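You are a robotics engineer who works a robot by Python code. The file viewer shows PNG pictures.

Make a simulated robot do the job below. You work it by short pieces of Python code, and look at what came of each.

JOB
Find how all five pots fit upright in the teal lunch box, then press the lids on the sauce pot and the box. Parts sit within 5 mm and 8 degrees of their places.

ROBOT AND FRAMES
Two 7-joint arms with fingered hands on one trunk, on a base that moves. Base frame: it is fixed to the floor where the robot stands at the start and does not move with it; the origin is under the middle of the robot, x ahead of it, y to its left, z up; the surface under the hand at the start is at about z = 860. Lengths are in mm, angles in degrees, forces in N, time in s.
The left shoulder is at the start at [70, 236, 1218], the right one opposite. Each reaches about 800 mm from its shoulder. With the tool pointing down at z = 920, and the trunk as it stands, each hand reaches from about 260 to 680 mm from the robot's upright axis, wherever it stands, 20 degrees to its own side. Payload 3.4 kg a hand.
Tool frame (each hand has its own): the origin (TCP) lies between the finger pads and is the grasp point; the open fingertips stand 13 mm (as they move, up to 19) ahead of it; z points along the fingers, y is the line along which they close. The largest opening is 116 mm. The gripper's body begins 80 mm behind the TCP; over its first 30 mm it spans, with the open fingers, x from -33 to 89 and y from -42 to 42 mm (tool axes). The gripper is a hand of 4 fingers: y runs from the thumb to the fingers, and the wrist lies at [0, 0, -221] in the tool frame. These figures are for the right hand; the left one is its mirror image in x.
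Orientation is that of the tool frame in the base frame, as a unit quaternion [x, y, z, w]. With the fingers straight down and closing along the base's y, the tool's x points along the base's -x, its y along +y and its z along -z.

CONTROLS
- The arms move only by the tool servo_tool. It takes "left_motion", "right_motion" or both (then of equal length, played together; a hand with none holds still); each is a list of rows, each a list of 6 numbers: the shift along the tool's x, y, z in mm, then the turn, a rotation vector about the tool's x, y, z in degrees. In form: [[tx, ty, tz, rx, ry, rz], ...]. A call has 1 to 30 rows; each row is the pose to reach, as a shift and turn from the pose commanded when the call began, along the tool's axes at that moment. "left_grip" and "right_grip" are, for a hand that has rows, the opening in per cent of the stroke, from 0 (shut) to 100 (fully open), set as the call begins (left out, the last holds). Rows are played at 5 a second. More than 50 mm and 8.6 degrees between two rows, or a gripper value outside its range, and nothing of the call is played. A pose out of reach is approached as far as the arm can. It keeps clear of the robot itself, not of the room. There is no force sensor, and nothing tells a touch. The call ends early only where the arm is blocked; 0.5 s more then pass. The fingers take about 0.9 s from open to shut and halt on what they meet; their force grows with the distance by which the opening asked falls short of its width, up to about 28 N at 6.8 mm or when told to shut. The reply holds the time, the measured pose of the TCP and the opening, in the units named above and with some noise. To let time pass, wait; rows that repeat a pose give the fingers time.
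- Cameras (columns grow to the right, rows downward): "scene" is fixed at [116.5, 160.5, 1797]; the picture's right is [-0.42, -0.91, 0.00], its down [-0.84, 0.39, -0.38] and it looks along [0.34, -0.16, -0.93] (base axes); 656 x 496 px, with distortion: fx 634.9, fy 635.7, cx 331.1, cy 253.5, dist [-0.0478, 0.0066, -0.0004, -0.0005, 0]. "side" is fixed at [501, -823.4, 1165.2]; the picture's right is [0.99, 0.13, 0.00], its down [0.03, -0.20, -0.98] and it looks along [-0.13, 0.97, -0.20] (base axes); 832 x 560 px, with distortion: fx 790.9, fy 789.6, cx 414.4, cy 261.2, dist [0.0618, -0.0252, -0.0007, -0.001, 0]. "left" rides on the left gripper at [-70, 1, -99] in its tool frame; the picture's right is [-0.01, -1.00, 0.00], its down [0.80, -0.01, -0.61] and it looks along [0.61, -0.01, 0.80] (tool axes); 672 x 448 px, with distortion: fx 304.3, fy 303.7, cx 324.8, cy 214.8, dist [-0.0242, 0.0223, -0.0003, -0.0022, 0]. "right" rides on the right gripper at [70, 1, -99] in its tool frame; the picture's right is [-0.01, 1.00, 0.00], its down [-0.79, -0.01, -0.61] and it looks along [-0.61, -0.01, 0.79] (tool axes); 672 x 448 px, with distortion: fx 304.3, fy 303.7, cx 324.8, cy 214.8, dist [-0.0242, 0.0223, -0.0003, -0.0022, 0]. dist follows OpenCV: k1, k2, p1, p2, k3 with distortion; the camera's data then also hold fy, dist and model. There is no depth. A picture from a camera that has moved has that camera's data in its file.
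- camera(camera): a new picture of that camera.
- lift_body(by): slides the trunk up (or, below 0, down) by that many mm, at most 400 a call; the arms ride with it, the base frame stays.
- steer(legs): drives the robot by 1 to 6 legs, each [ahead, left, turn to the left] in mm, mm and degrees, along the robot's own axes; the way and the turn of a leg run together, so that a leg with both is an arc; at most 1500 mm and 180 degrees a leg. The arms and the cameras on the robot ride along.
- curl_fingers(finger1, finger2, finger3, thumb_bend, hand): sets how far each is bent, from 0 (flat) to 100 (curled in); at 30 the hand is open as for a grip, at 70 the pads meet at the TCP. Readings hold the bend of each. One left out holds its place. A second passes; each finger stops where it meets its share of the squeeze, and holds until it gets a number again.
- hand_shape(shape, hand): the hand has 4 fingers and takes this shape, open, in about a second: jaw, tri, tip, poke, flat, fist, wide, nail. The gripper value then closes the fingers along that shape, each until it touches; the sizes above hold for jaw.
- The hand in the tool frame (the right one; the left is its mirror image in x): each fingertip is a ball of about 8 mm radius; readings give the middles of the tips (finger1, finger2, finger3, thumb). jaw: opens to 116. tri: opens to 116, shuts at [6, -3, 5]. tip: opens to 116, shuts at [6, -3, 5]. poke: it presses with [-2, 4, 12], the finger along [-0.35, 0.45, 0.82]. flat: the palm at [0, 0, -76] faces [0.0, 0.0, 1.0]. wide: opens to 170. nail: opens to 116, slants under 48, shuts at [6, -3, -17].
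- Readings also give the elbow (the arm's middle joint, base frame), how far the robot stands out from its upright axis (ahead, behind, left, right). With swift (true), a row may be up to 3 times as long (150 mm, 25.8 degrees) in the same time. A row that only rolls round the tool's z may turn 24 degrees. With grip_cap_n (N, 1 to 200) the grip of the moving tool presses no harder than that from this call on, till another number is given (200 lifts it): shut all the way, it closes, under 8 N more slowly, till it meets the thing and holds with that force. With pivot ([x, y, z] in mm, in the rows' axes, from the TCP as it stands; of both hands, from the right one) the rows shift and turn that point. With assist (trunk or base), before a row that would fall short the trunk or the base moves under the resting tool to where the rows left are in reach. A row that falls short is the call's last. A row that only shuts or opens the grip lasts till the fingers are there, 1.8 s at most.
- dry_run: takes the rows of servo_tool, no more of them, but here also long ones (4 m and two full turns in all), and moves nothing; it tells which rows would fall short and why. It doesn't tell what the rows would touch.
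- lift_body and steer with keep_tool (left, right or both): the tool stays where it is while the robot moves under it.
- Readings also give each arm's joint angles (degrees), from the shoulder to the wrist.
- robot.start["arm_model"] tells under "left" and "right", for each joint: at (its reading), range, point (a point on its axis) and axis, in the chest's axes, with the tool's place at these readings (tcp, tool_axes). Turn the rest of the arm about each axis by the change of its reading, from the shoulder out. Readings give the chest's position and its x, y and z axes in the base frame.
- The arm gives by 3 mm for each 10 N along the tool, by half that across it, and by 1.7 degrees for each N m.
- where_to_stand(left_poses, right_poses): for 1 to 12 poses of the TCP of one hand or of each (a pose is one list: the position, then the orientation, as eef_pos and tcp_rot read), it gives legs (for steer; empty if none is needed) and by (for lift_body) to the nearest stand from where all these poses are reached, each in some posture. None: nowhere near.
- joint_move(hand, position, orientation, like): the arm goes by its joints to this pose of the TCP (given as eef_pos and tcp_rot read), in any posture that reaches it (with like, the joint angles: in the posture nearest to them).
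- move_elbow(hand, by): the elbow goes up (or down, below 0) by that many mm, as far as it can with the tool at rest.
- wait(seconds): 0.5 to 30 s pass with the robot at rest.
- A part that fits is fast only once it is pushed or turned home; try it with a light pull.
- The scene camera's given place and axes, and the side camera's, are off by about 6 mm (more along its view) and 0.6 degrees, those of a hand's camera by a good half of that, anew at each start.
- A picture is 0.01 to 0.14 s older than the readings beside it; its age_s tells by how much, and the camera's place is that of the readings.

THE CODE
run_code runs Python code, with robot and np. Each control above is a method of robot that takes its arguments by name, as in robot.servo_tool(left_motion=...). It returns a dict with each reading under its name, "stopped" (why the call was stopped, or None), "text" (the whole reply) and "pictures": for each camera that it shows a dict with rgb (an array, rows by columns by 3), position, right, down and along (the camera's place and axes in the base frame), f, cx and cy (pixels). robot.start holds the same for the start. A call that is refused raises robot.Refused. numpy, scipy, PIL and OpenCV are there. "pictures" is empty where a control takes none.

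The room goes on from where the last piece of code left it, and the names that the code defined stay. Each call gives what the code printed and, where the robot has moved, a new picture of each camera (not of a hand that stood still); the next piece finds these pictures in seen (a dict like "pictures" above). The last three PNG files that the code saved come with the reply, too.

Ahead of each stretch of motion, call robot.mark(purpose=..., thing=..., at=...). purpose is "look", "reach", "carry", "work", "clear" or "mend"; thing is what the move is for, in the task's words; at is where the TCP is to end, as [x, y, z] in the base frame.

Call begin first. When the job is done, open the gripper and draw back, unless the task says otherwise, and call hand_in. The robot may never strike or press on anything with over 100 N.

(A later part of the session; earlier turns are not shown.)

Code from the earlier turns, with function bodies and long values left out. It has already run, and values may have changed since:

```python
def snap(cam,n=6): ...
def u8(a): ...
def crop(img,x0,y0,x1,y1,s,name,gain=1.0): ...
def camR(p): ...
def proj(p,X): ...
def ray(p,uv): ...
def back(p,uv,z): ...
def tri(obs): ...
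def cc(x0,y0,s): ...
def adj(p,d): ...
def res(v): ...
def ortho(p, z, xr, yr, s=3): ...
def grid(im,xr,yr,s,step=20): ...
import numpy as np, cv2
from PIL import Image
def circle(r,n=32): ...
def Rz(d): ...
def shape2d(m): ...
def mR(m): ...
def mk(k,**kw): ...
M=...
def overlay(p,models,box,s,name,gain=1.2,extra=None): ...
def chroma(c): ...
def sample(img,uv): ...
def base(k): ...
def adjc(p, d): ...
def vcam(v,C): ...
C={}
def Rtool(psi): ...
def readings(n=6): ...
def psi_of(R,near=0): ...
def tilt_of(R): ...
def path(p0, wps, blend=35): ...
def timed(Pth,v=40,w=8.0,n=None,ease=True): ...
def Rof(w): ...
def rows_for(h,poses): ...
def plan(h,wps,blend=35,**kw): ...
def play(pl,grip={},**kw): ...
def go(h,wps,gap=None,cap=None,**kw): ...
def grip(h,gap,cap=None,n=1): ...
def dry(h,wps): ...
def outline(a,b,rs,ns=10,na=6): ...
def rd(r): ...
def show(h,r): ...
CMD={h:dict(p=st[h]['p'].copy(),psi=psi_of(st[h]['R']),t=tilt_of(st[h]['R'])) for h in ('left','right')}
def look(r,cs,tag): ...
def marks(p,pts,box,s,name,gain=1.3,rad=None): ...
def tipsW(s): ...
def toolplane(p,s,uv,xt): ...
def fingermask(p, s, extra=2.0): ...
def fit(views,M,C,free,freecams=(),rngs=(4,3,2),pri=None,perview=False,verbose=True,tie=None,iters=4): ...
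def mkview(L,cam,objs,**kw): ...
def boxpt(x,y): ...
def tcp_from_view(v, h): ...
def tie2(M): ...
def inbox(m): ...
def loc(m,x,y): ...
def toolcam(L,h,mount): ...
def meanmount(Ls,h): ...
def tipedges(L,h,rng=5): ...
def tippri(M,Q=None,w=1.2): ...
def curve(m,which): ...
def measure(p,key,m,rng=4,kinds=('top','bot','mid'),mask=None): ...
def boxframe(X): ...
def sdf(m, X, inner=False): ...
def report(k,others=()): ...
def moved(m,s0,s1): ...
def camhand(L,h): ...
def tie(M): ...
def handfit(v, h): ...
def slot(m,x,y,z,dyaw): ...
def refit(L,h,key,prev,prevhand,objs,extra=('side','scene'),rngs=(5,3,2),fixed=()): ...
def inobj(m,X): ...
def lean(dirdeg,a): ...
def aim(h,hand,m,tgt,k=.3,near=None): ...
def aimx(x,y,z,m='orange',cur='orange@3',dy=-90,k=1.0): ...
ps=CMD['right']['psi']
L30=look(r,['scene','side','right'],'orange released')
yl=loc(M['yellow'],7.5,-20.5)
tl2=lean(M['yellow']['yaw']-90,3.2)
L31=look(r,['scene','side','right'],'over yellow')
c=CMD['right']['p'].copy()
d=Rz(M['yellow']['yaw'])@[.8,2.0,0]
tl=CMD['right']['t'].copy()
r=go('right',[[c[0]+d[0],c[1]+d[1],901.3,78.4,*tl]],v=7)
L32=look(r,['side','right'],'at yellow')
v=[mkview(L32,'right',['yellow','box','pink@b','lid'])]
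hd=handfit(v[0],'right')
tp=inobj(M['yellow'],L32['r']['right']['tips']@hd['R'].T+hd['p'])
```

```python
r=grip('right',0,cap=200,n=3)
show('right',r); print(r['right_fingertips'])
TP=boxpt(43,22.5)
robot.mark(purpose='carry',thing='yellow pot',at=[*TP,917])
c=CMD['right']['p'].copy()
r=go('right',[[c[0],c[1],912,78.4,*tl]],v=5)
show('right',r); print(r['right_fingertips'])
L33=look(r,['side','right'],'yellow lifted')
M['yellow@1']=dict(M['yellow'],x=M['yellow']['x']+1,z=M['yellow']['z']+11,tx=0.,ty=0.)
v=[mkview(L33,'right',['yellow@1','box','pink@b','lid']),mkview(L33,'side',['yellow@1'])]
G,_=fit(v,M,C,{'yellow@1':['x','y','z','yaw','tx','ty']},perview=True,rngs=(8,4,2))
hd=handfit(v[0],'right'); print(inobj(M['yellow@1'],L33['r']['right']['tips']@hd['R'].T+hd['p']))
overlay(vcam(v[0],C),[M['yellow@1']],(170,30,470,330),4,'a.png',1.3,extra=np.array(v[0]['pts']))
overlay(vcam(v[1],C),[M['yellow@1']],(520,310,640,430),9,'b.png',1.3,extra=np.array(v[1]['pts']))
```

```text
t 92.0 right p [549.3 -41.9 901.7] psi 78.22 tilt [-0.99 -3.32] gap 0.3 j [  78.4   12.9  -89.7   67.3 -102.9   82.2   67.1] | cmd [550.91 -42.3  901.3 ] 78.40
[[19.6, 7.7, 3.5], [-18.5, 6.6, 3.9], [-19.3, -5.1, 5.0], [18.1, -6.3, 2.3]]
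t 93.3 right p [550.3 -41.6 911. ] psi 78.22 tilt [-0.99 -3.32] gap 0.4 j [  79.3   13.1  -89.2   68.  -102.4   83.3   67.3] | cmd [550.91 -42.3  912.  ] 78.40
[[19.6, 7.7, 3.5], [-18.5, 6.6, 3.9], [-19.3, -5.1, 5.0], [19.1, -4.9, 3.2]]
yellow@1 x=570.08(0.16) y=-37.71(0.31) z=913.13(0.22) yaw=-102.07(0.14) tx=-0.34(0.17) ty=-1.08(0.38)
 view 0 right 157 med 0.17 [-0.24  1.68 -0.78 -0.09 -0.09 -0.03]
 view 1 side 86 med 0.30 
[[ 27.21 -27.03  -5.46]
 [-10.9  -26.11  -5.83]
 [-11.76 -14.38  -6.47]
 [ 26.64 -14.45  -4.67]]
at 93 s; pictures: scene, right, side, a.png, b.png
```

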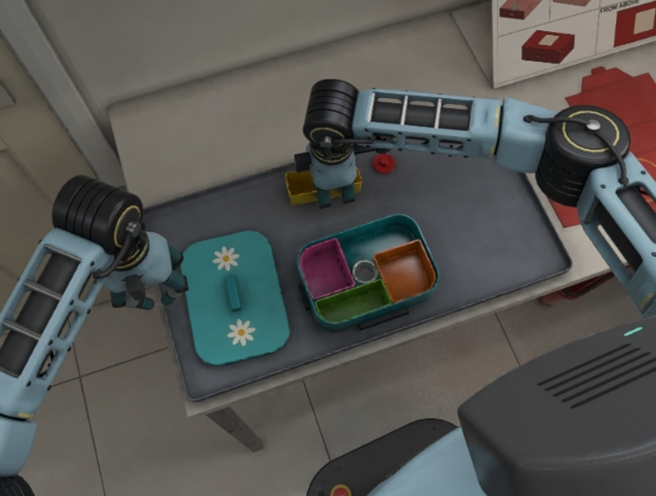

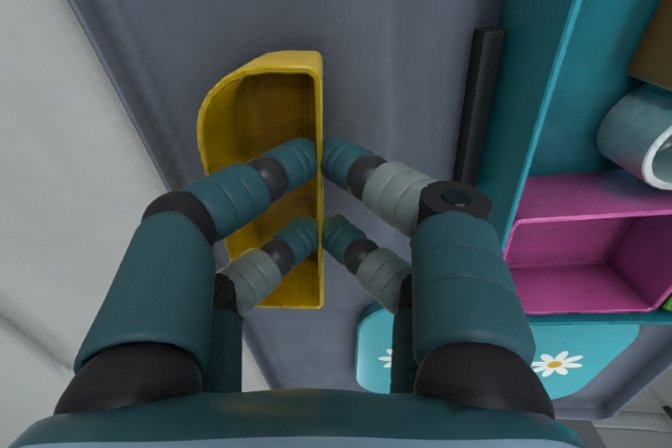

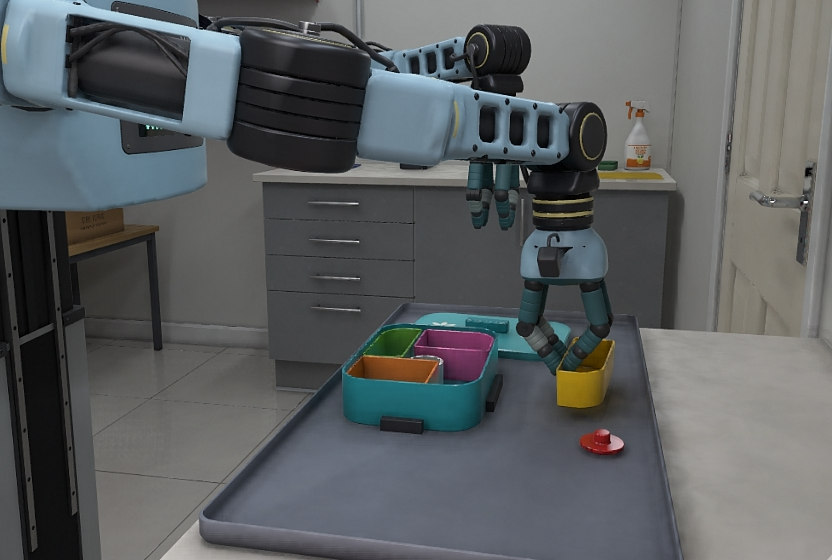

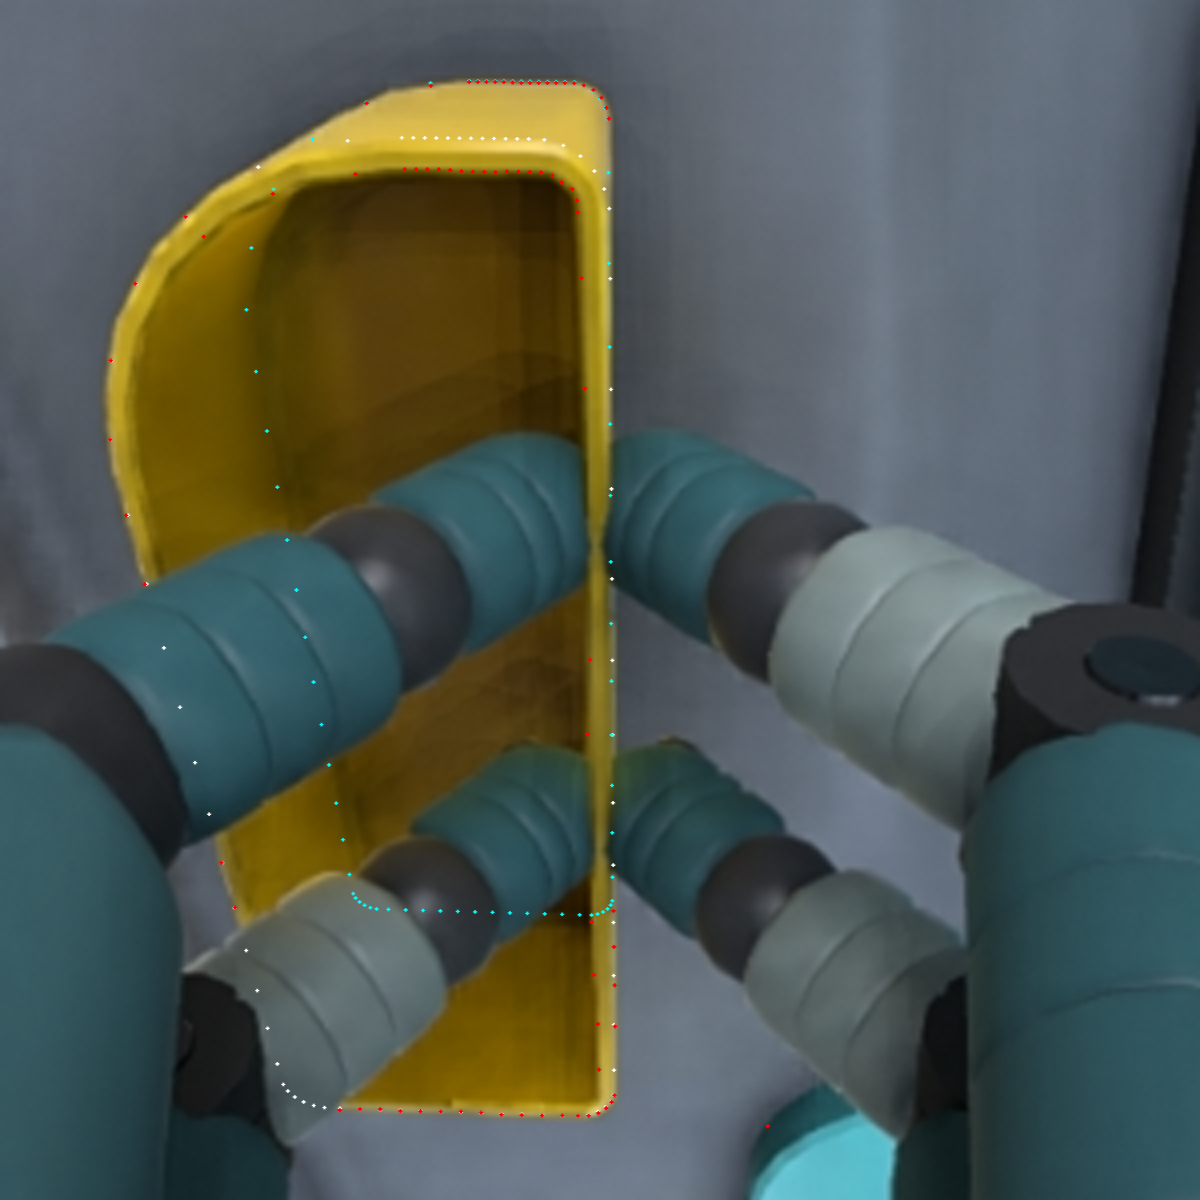

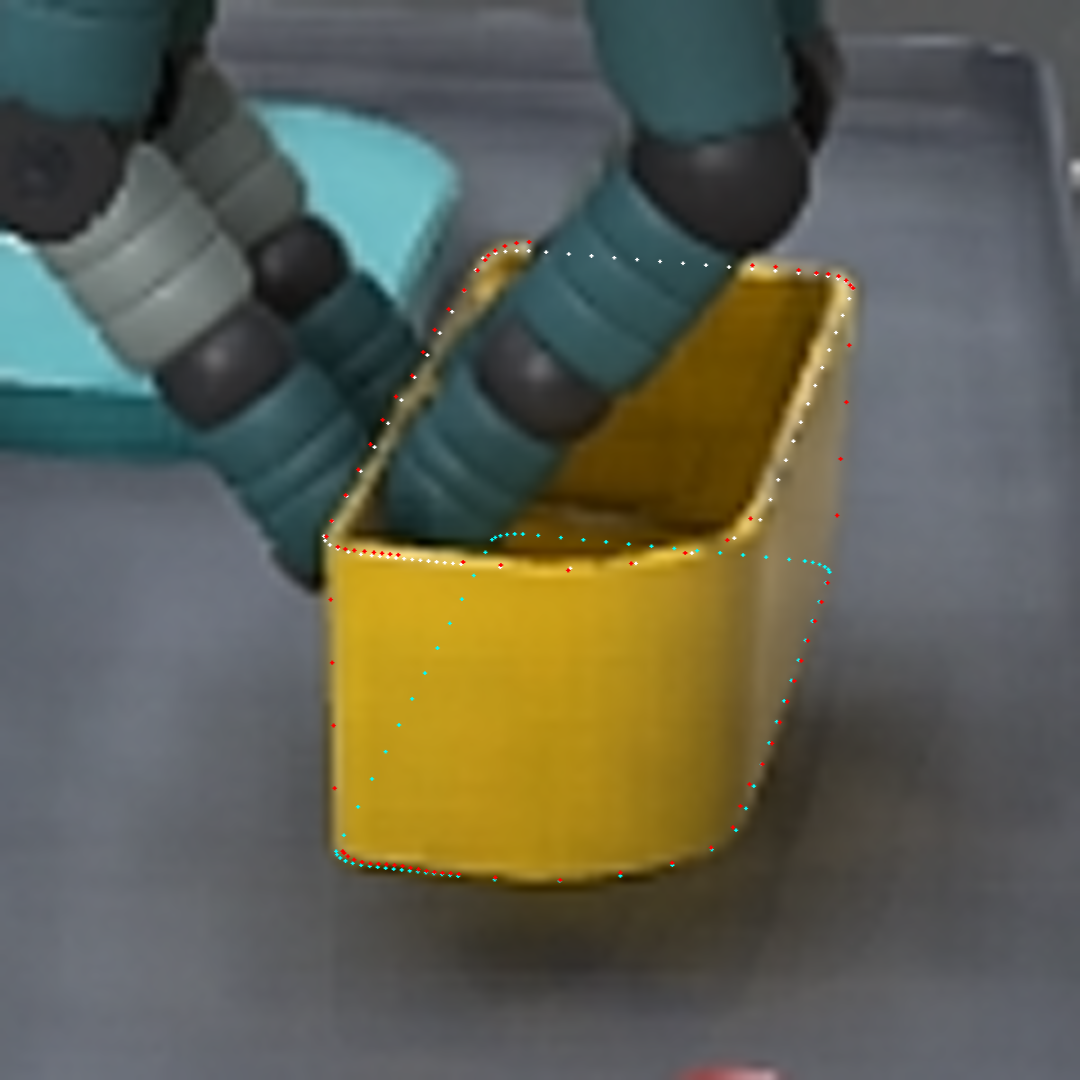

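```python
w=aim('right',hd,M['yellow@1'],slot(M['yellow'],35.1,42.6,953,0),k=0,near=85); w[0]+=1.5; w[1]-=1.2; print(np.round(w,2))
c=CMD['right']['p'].copy()
w1=[c[0],c[1],966,79,*CMD['right']['t']]; w2=list(w); w2[2]=966
pl=plan('right',[w1,w2,w],blend=22,v=20); print(len(pl))
r=play({'right':pl})
show('right',r)
L34=look(r,['scene','side','right'],'yellow over place')
v=refit(L34,'right','yellow@2','yellow@1',hd,['box','green@b','pink@b','orange@b','cap'],rngs=(7,4,2))
hd=handfit(v[0],'right'); print(hd['p'],psi_of(hd['R']),tilt_of(hd['R'])); print(inobj(M['yellow@2'],L34['r']['right']['tips']@hd['R'].T+hd['p']))
report('yellow@2',['sauce@b','pink@b','orange@b'])
overlay(vcam(v[0],C),[M[k] for k in v[0]['objs']],(60,0,620,400),2.7,'a.png',1.3,extra=np.array(v[0]['pts']))
overlay(vcam(v[1],C),[M['yellow@2'],M['box']],(335,280,520,440),8,'b.png',1.3,extra=np.array(v[1]['pts']))
```

```text
[425.67 -83.45 951.33  86.    -0.18  -2.23]
11
t 96.1 right p [423.3 -82.6 950.6] psi 85.70 tilt [-0.41 -2.26] gap 0.2 j [  81.7   34.9  -89.   110.5 -100.1   88.5   79.9] | cmd [425.67 -83.45 951.33] 86.00
yellow@2 x=443.53(0.13) y=-78.10(0.12) z=952.52(0.15) yaw=-94.43(0.14) tx=0.29(0.13) ty=-0.11(0.41)
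 view 0 right 226 med 0.20 [ 0.01 -0.31 -2.22 -0.01  0.01  0.03]
 view 1 side 83 med 0.15 
 view 2 scene 56 med 0.43 
[423.34 -84.15 951.1 ] 85.68247794716257 [-0.3  -2.17]
[[ 27.25 -27.19  -4.98]
 [-11.75 -26.15  -6.03]
 [-11.67 -14.43  -6.31]
 [ 26.13 -13.98  -5.21]]
yellow@2 in box [37.08 42.03 42.03 -0.15] up vec in box (deg) [ 0.3  -0.09]
   top x[-22.4 96.5] y[20.1 64.0] z[952.2 952.9] walls +-97.0 +-66.7 gap box 0.4 sauce@b 2.5 pink@b 4.9 orange@b 1.9
   bot x[-20.9 94.6] y[21.9 62.2] z[916.7 917.4] walls +-97.0 +-66.7 gap box 2.4 sauce@b 4.3 pink@b 6.5 orange@b 3.7
at 96 s; pictures: scene, right, side, a.png, b.png
```

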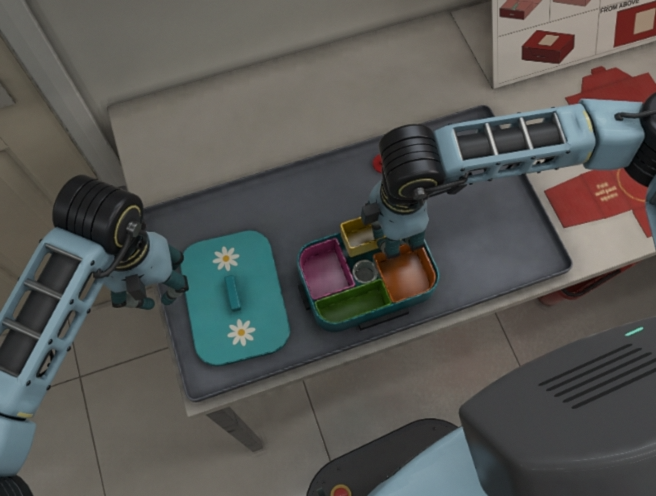

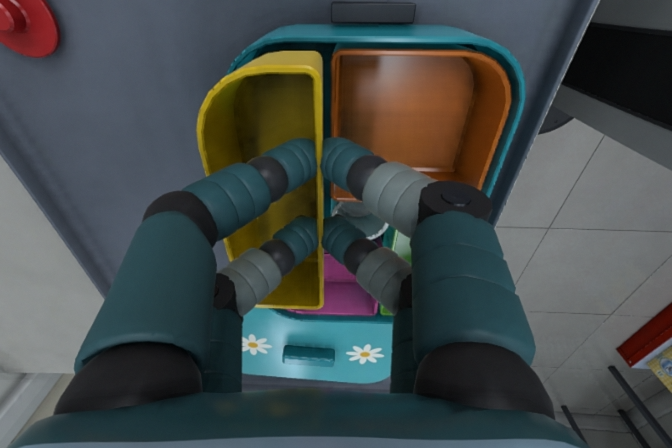

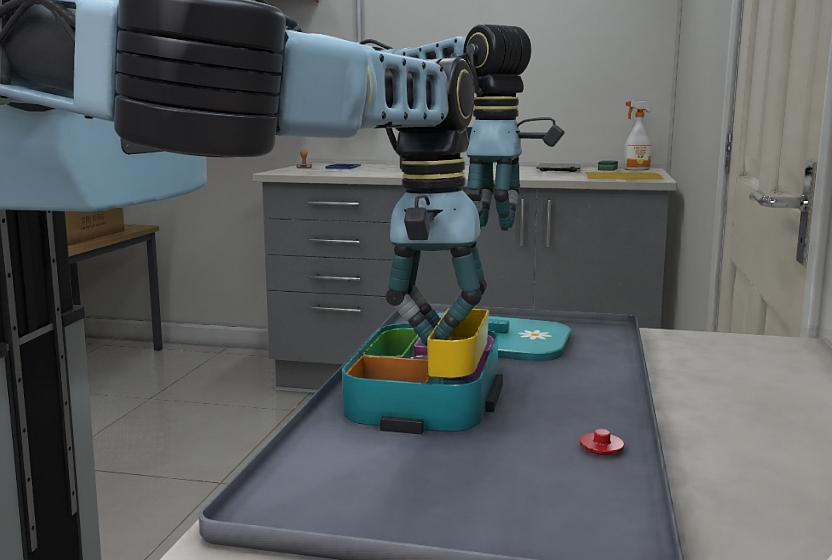

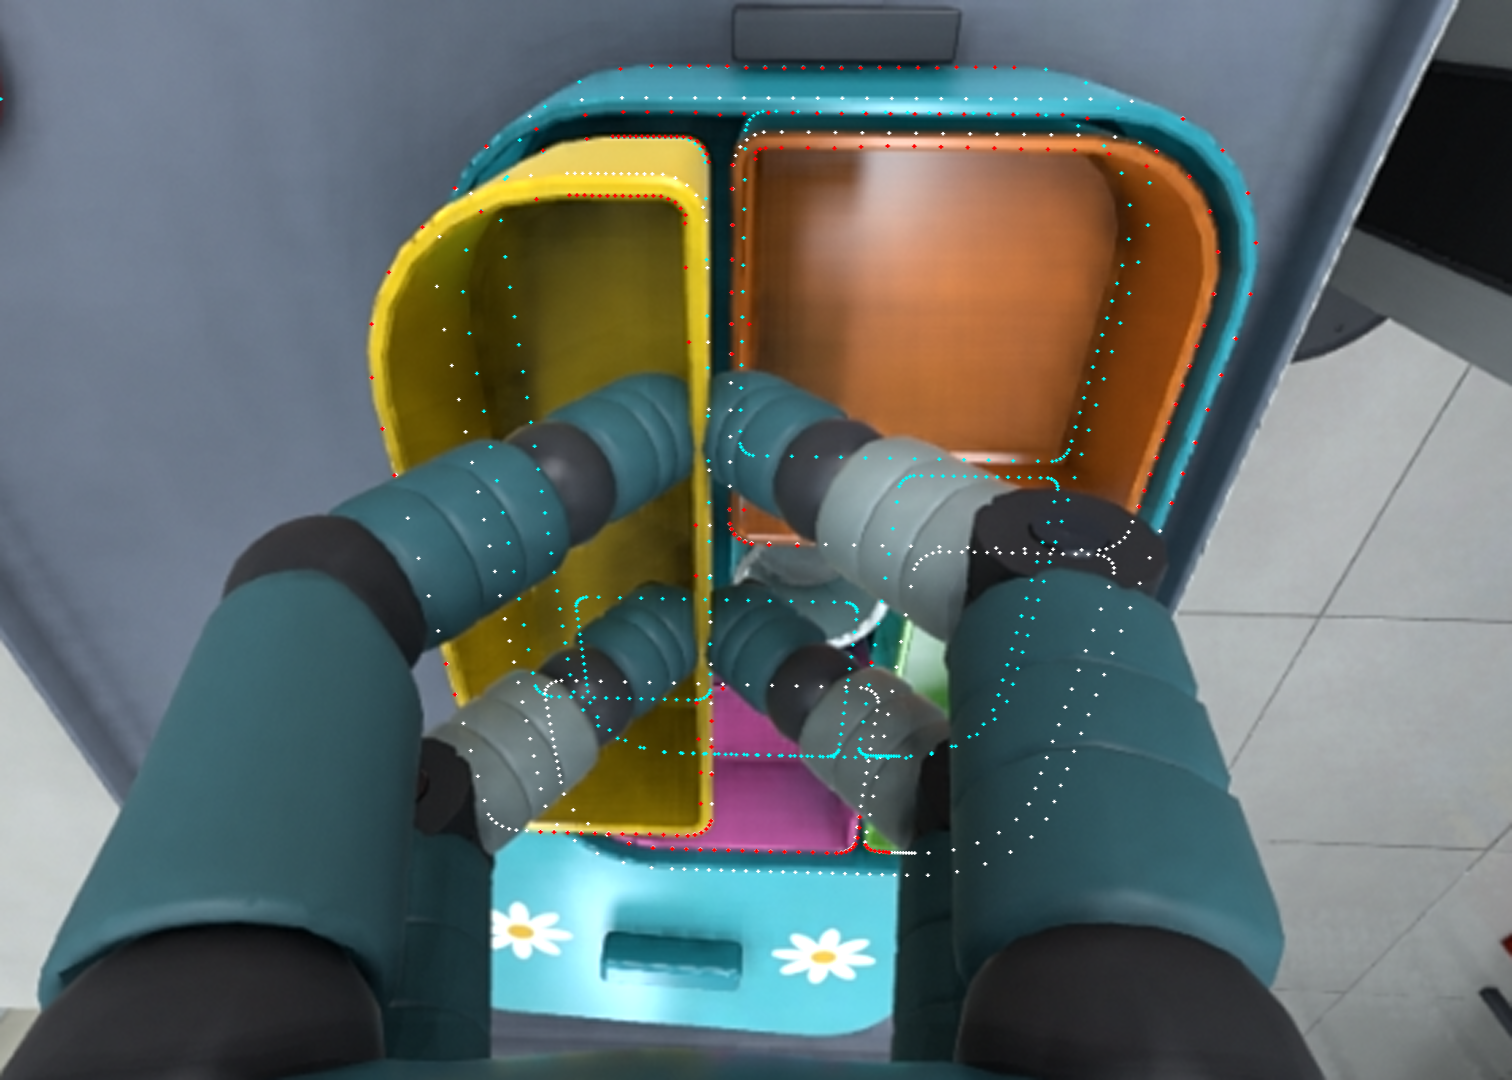

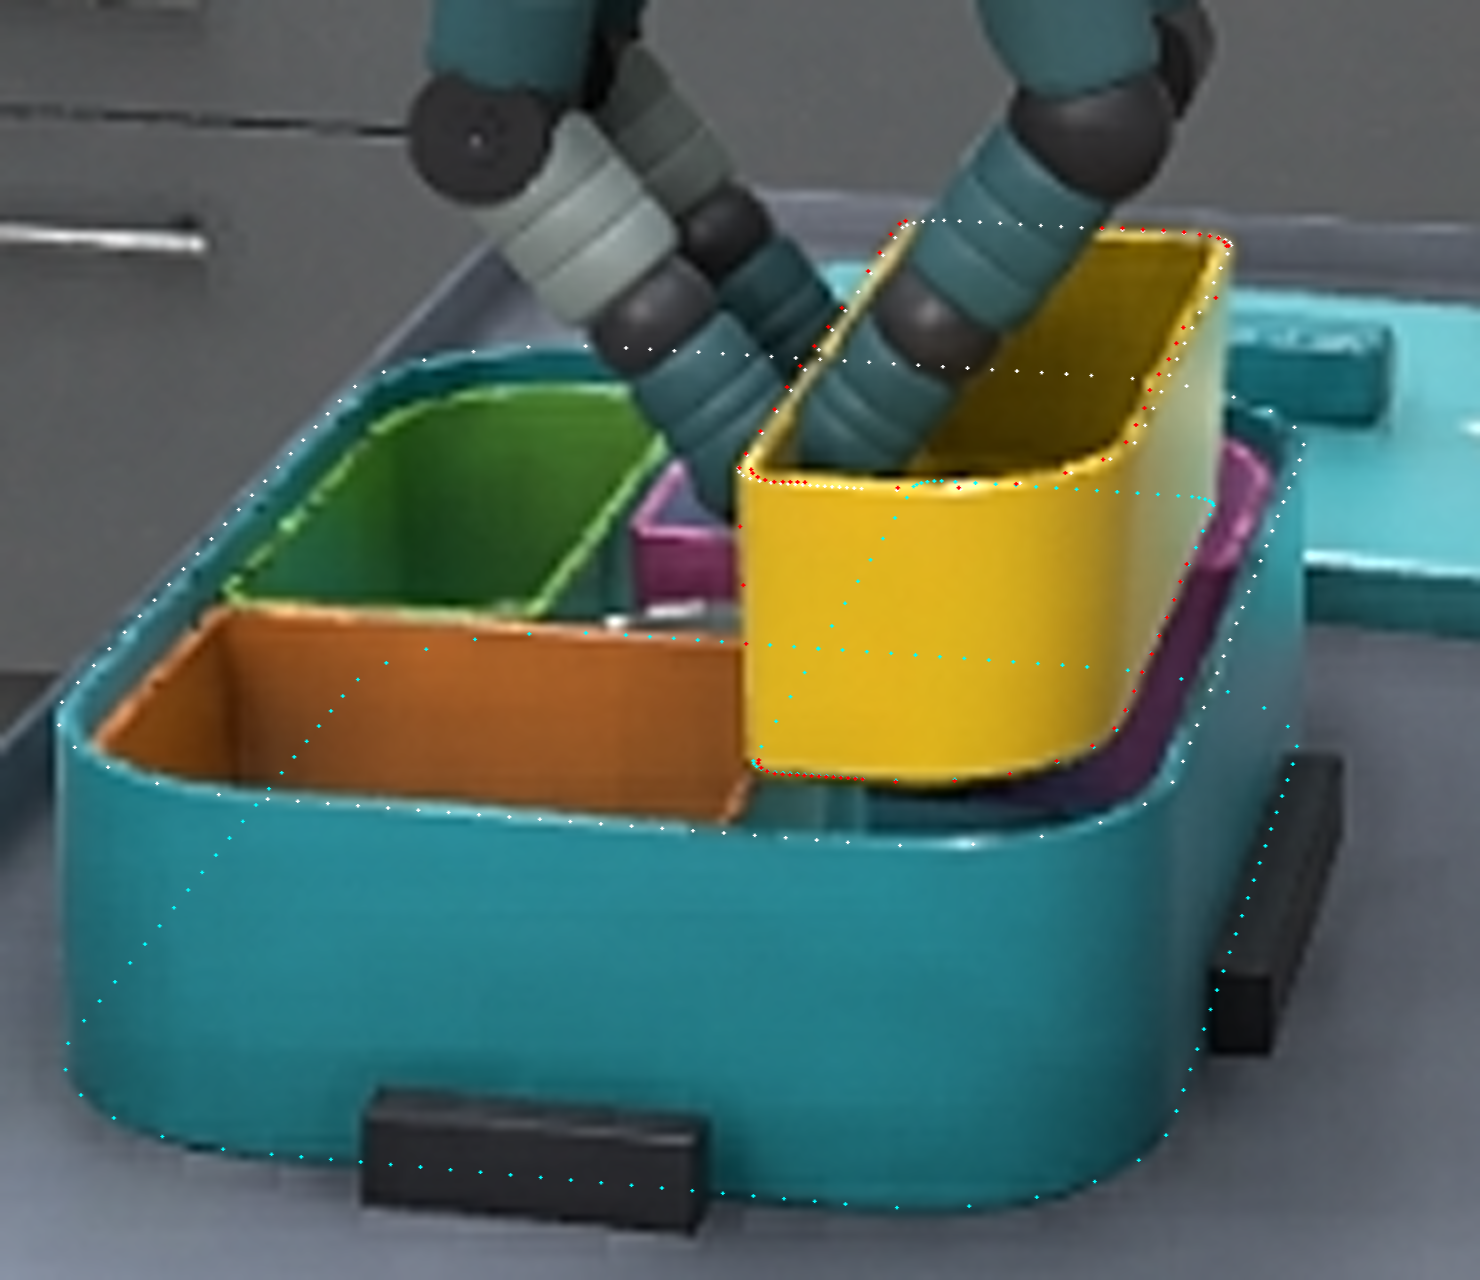

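```python
import inspect
print(L34.keys())
Image.fromarray(u8(L34['right']['rgb']*1.1)).resize((1344,896)).save('a.png')
crop(L34['scene']['rgb'],200,120,520,380,4,'b.png',1.1)
crop(L34['side']['rgb'],220,200,620,440,3,'c.png',1.1)
for z in (925,918.8):
    print(np.round(aim('right',hd,M['yellow@2'],slot(M['yellow'],35.1,42.6,z,0),k=0.8),2))
print(inbox(M['yellow@2']), M['yellow'])
for k in ['sauce@b','green@b','pink@b','orange@b']: print(k,inbox(M[k]))
```

```text
dict_keys(['scene', 'side', 'right', 'r', 'cmd', 'tag'])
[425.94 -81.71 923.83  85.83  -0.58  -2.05]
[425.94 -81.71 917.63  85.83  -0.58  -2.05]
[37.08 42.03 42.03 -0.15] {'kind': 'pot', 'x': 570.7015692227137, 'y': -37.88847046367902, 'z': 901.4842499185697, 'yaw': -101.59091523052723, 'a': 118.96839832097842, 'b': 43.59014611675099, 'R': 27.821385270203766, 'r': 5.519199492571496, 'w': 2.2640515497564384, 'h': 35.45281250834787, 'tp': 1.7616505330317975}
sauce@b [ -4.86  -1.13 -12.82   4.28]
green@b [-40.83 -43.61  -5.13  -0.06]
pink@b [-61.73  22.82  -5.09  -0.12]
orange@b [ 54.21 -23.64  -5.09  -0.26]
at 96 s; pictures: a.png, b.png, c.png
```

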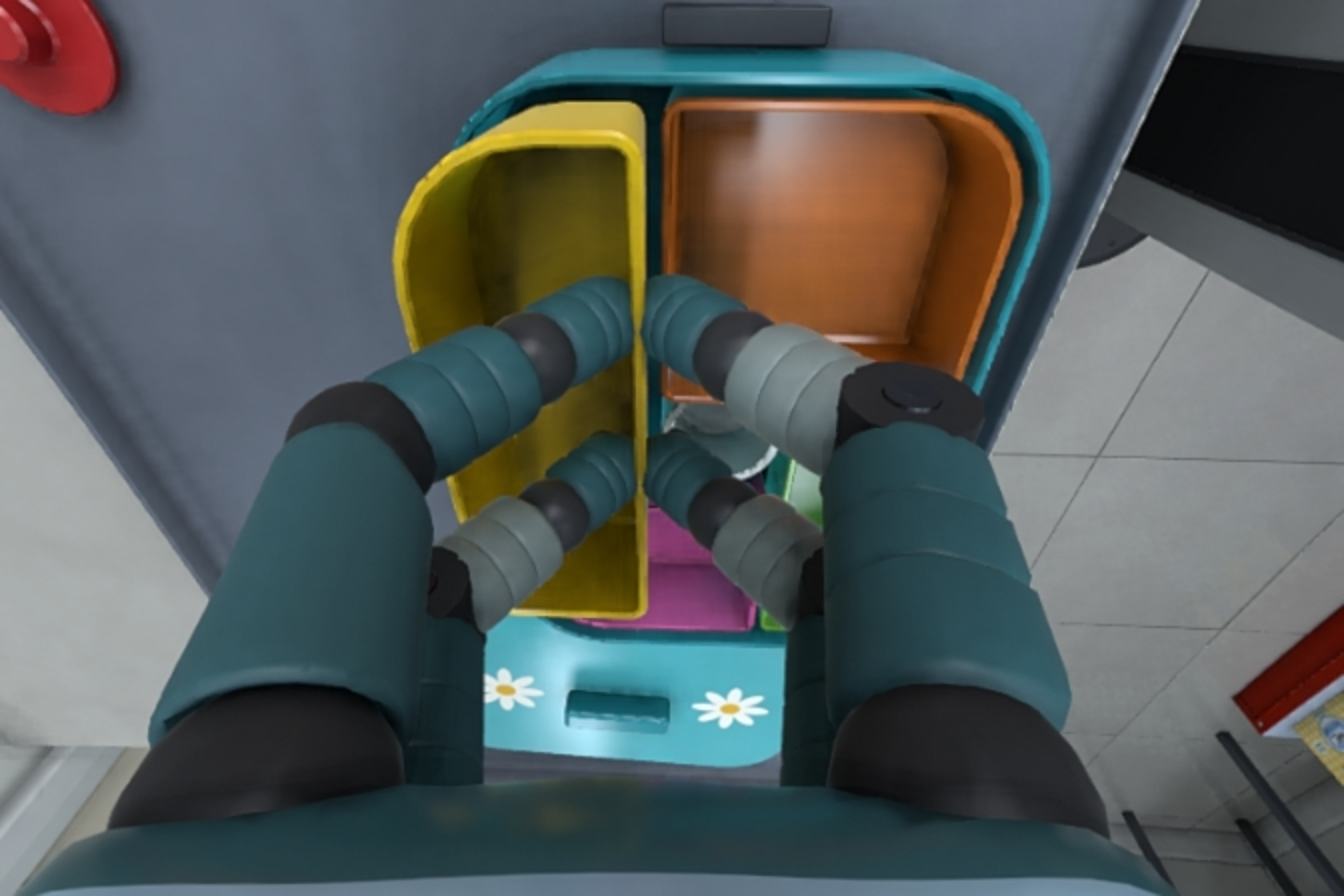

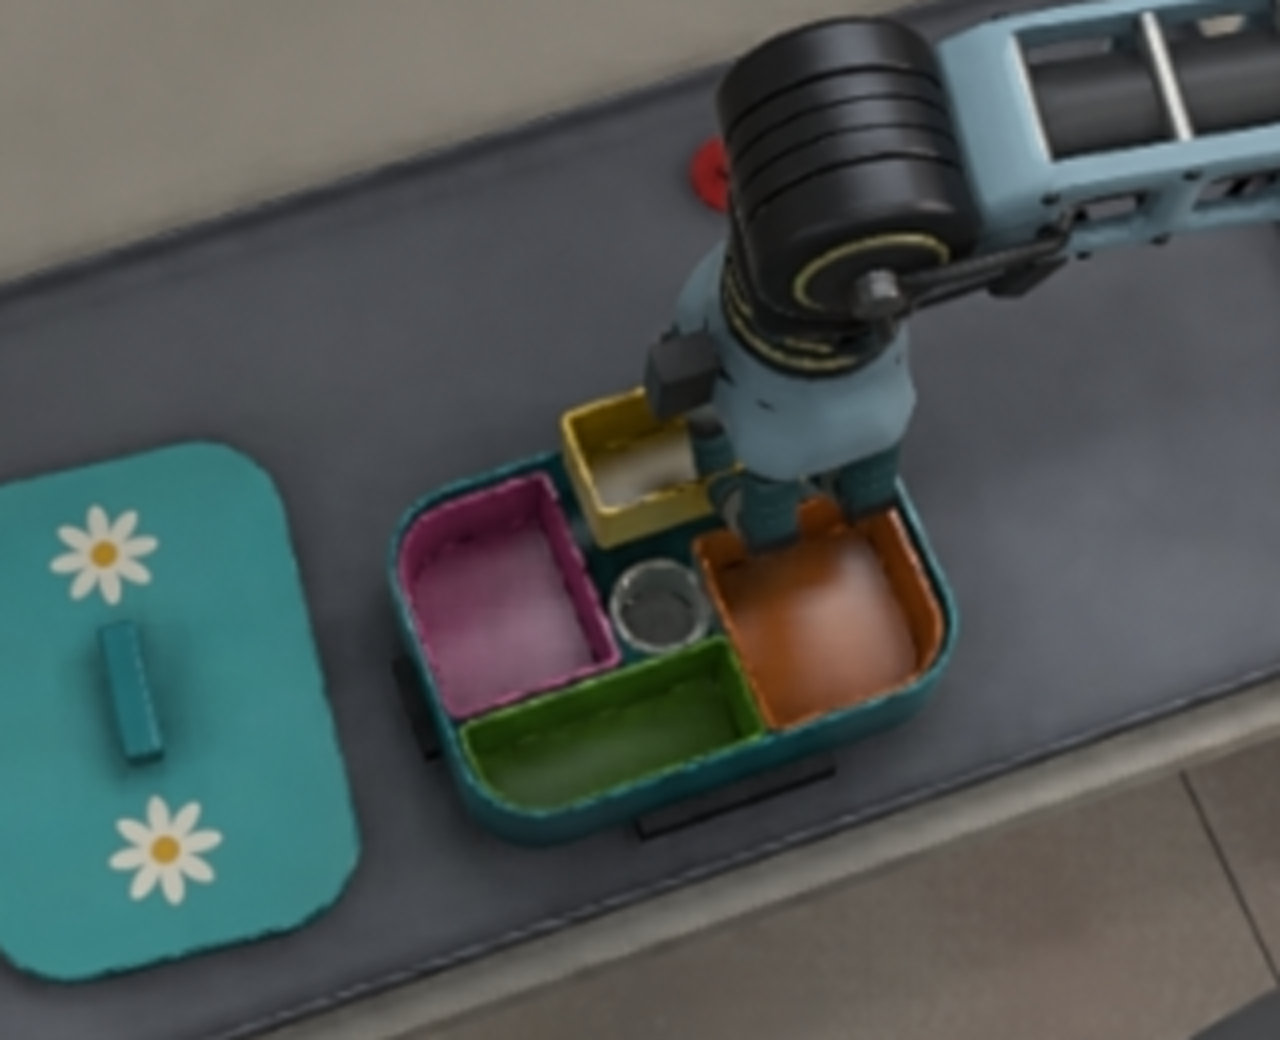

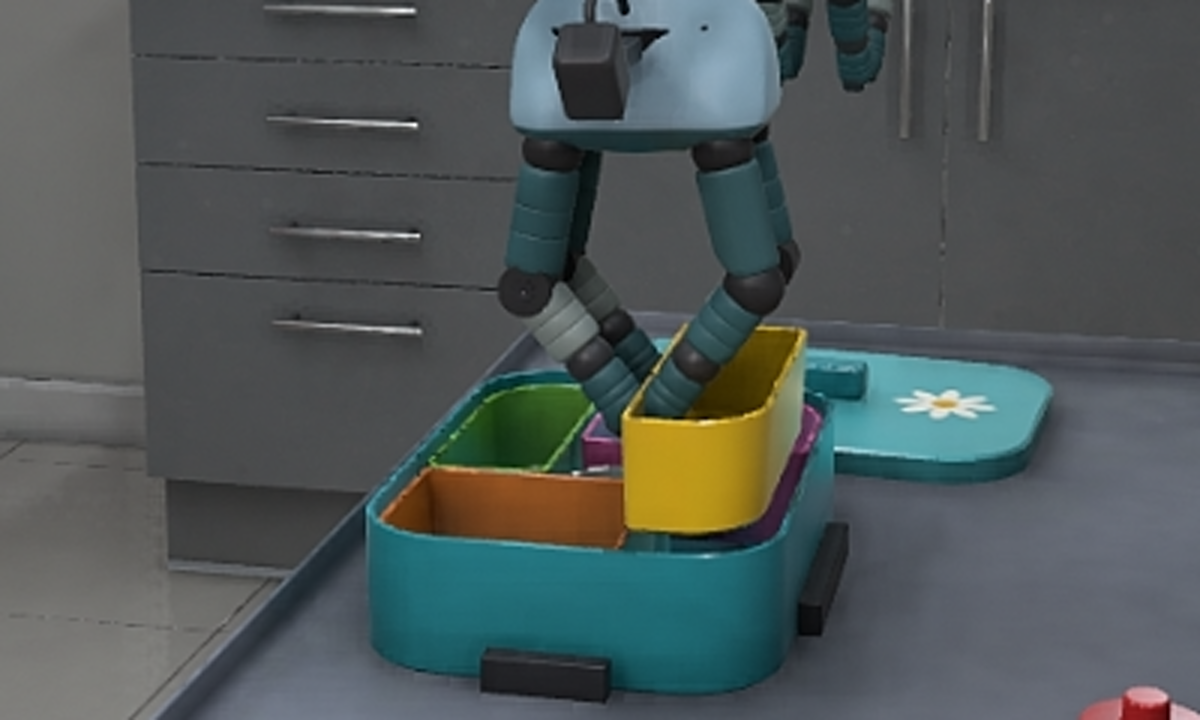

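```python
w=aim('right',hd,M['yellow@2'],slot(M['yellow'],35.1,42.6,927,0),k=0.8)
robot.mark(purpose='carry',thing='yellow pot',at=[float(w[0]),float(w[1]),float(w[2])-8])
w1=list(w); w1[2]=947.5
r=go('right',[w1,w],v=5,blend=2)
show('right',r)
L35=look(r,['scene','side','right'],'yellow in')
v=refit(L35,'right','yellow@3','yellow@2',camhand(L34,'right'),['box','orange@b','pink@b'])
hd=handfit(v[0],'right'); print(hd['p'],psi_of(hd['R'],86),tilt_of(hd['R']))
report('yellow@3',['orange@b','pink@b','sauce@b'])
overlay(vcam(v[0],C),[M['yellow@3'],M['box'],M['orange@b'],M['pink@b']],(130,0,560,400),3,'a.png',1.1)
crop(L35['side']['rgb'],300,280,560,440,4,'c.png',1.1)
```

```text
t 98.1 right p [424.7 -80.7 926.8] psi 85.70 tilt [-0.41 -2.26] gap 0.2 j [  79.4   34.1  -90.8  108.8 -102.9   86.1   79.6] | cmd [425.94 -81.71 925.83] 85.83
yellow@3 x=445.48(0.12) y=-76.08(0.13) z=928.03(0.17) yaw=-94.51(0.14) tx=0.37(0.14) ty=0.02(0.45)
 view 0 right 208 med 0.19 [ 0.81 -0.3  -0.82  0.15 -0.03  0.03]
 view 1 side 53 med 0.19 
 view 2 scene 51 med 0.53 
[425.17 -82.09 926.51] 85.69172949602186 [-0.27 -2.19]
yellow@3 in box [34.93 43.81 17.53 -0.23] up vec in box (deg) [0.37 0.05]
   top x[-24.6 94.4] y[21.8 65.8] z[927.6 928.4] walls +-97.0 +-66.7 gap box 0.9 orange@b 3.7 pink@b 2.7 sauce@b 4.3
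   bot x[-23.1 92.4] y[23.6 64.0] z[892.2 893.0] walls +-97.0 +-66.7 gap box 2.7 orange@b 5.4 pink@b 4.3 sauce@b 6.1
at 98 s; pictures: scene, right, side, a.png, c.png
```

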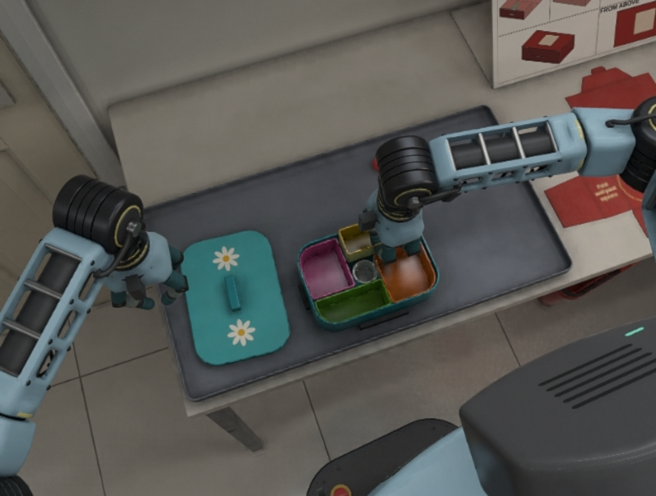

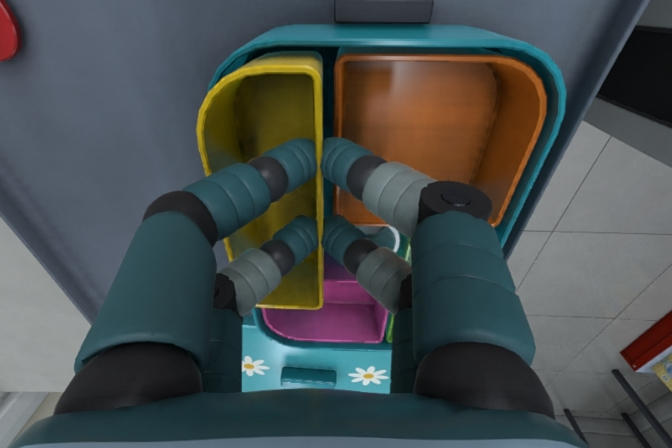

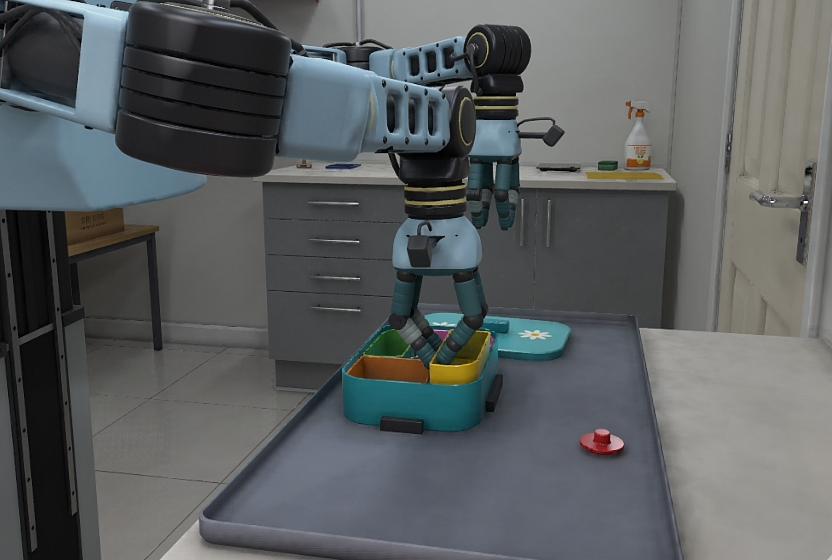

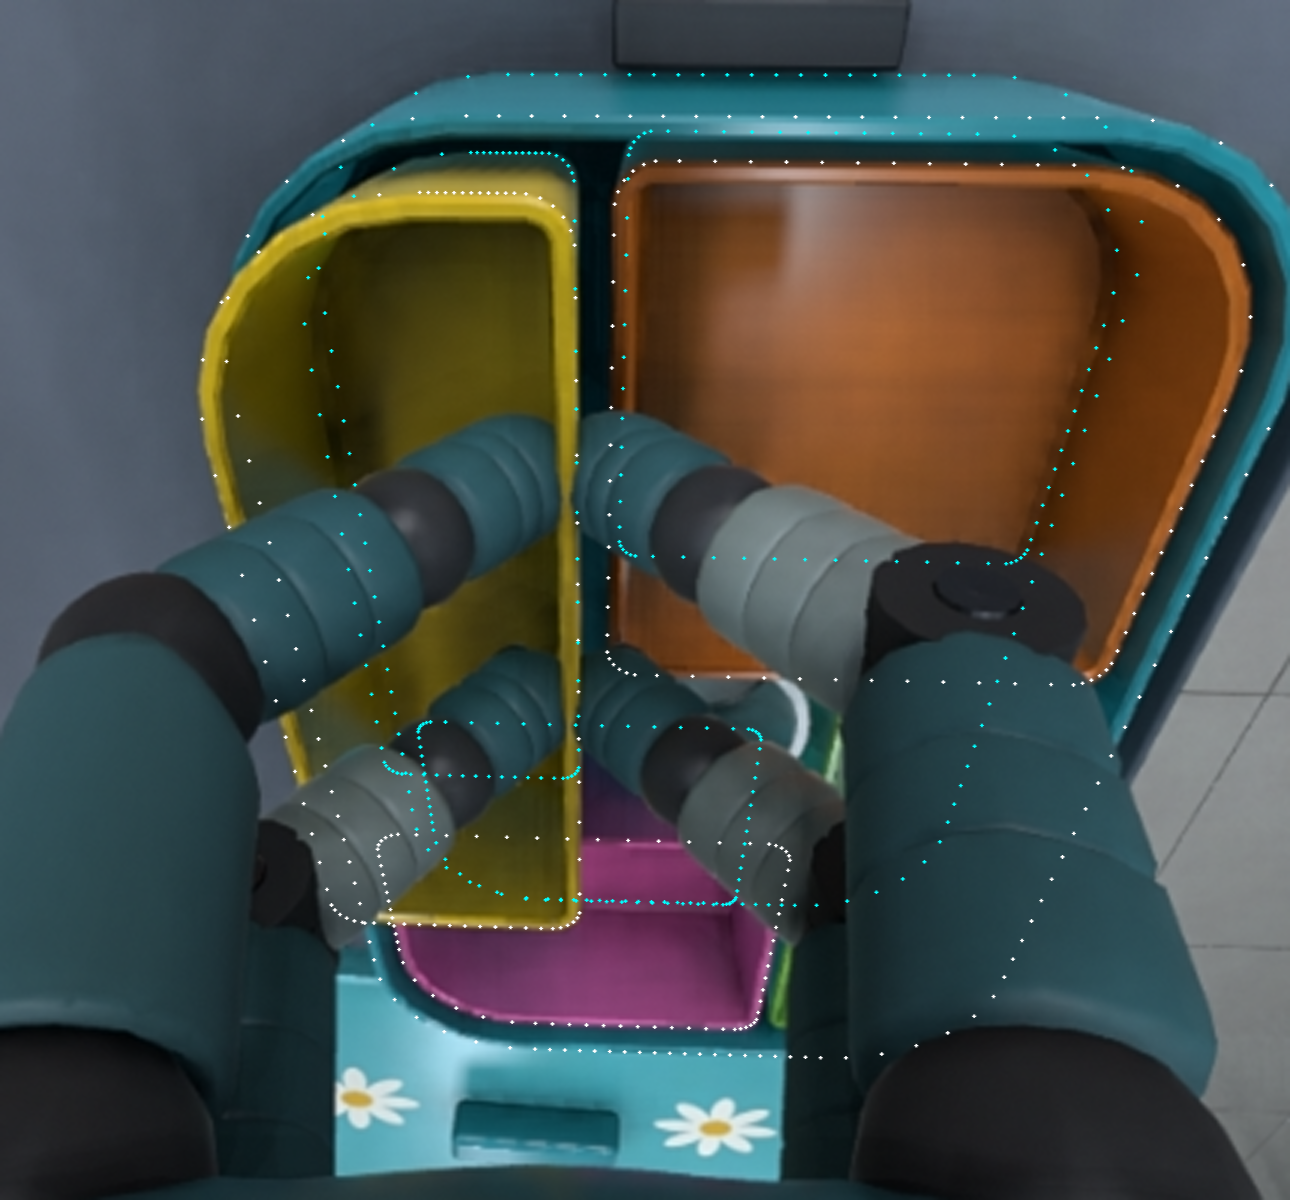

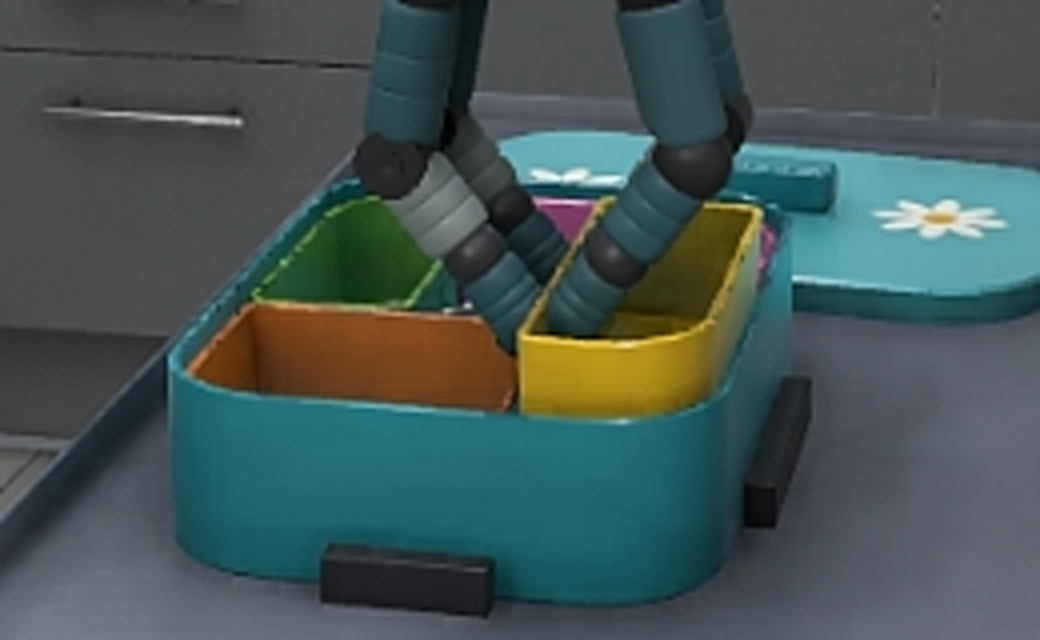

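```python
p=CMD['right']['p'].copy(); t=CMD['right']['t']; psi=CMD['right']['psi']
r=go('right',[[p[0]-1.0,p[1],p[2]-8.5,psi+0.15,*t]],v=4)
show('right',r)
robot.mark(purpose='clear',thing='yellow pot',at=[float(p[0]-1),float(p[1]),960.])
r=grip('right',10,n=2)
show('right',r)
L36=look(r,['scene','side','right'],'yellow released')
M['yellow@4']=dict(M['yellow@3'],z=905.4,tx=0.,ty=0.)
overlay(adjc(L36['right'],C['right']),[M['yellow@4'],M['box'],M['orange@b'],M['pink@b']],(130,0,560,400),3,'a.png',1.1)
crop(L36['side']['rgb'],300,280,560,440,4,'c.png',1.1)
```

```text
t 99.5 right p [423.1 -82.  920.6] psi 86.02 tilt [-0.48 -2.17] gap 0.2 j [  78.7   34.   -91.4  108.8 -103.8   85.6   79.4] | cmd [424.94 -81.71 917.33] 85.98
t 101.2 right p [422.6 -80.9 918.7] psi 86.02 tilt [-0.48 -2.17] gap 10.4 j [  78.6   34.   -91.5  108.8 -103.9   85.5   79.5] | cmd [424.94 -81.71 917.33] 85.98
at 101 s; pictures: scene, right, side, a.png, c.png
```

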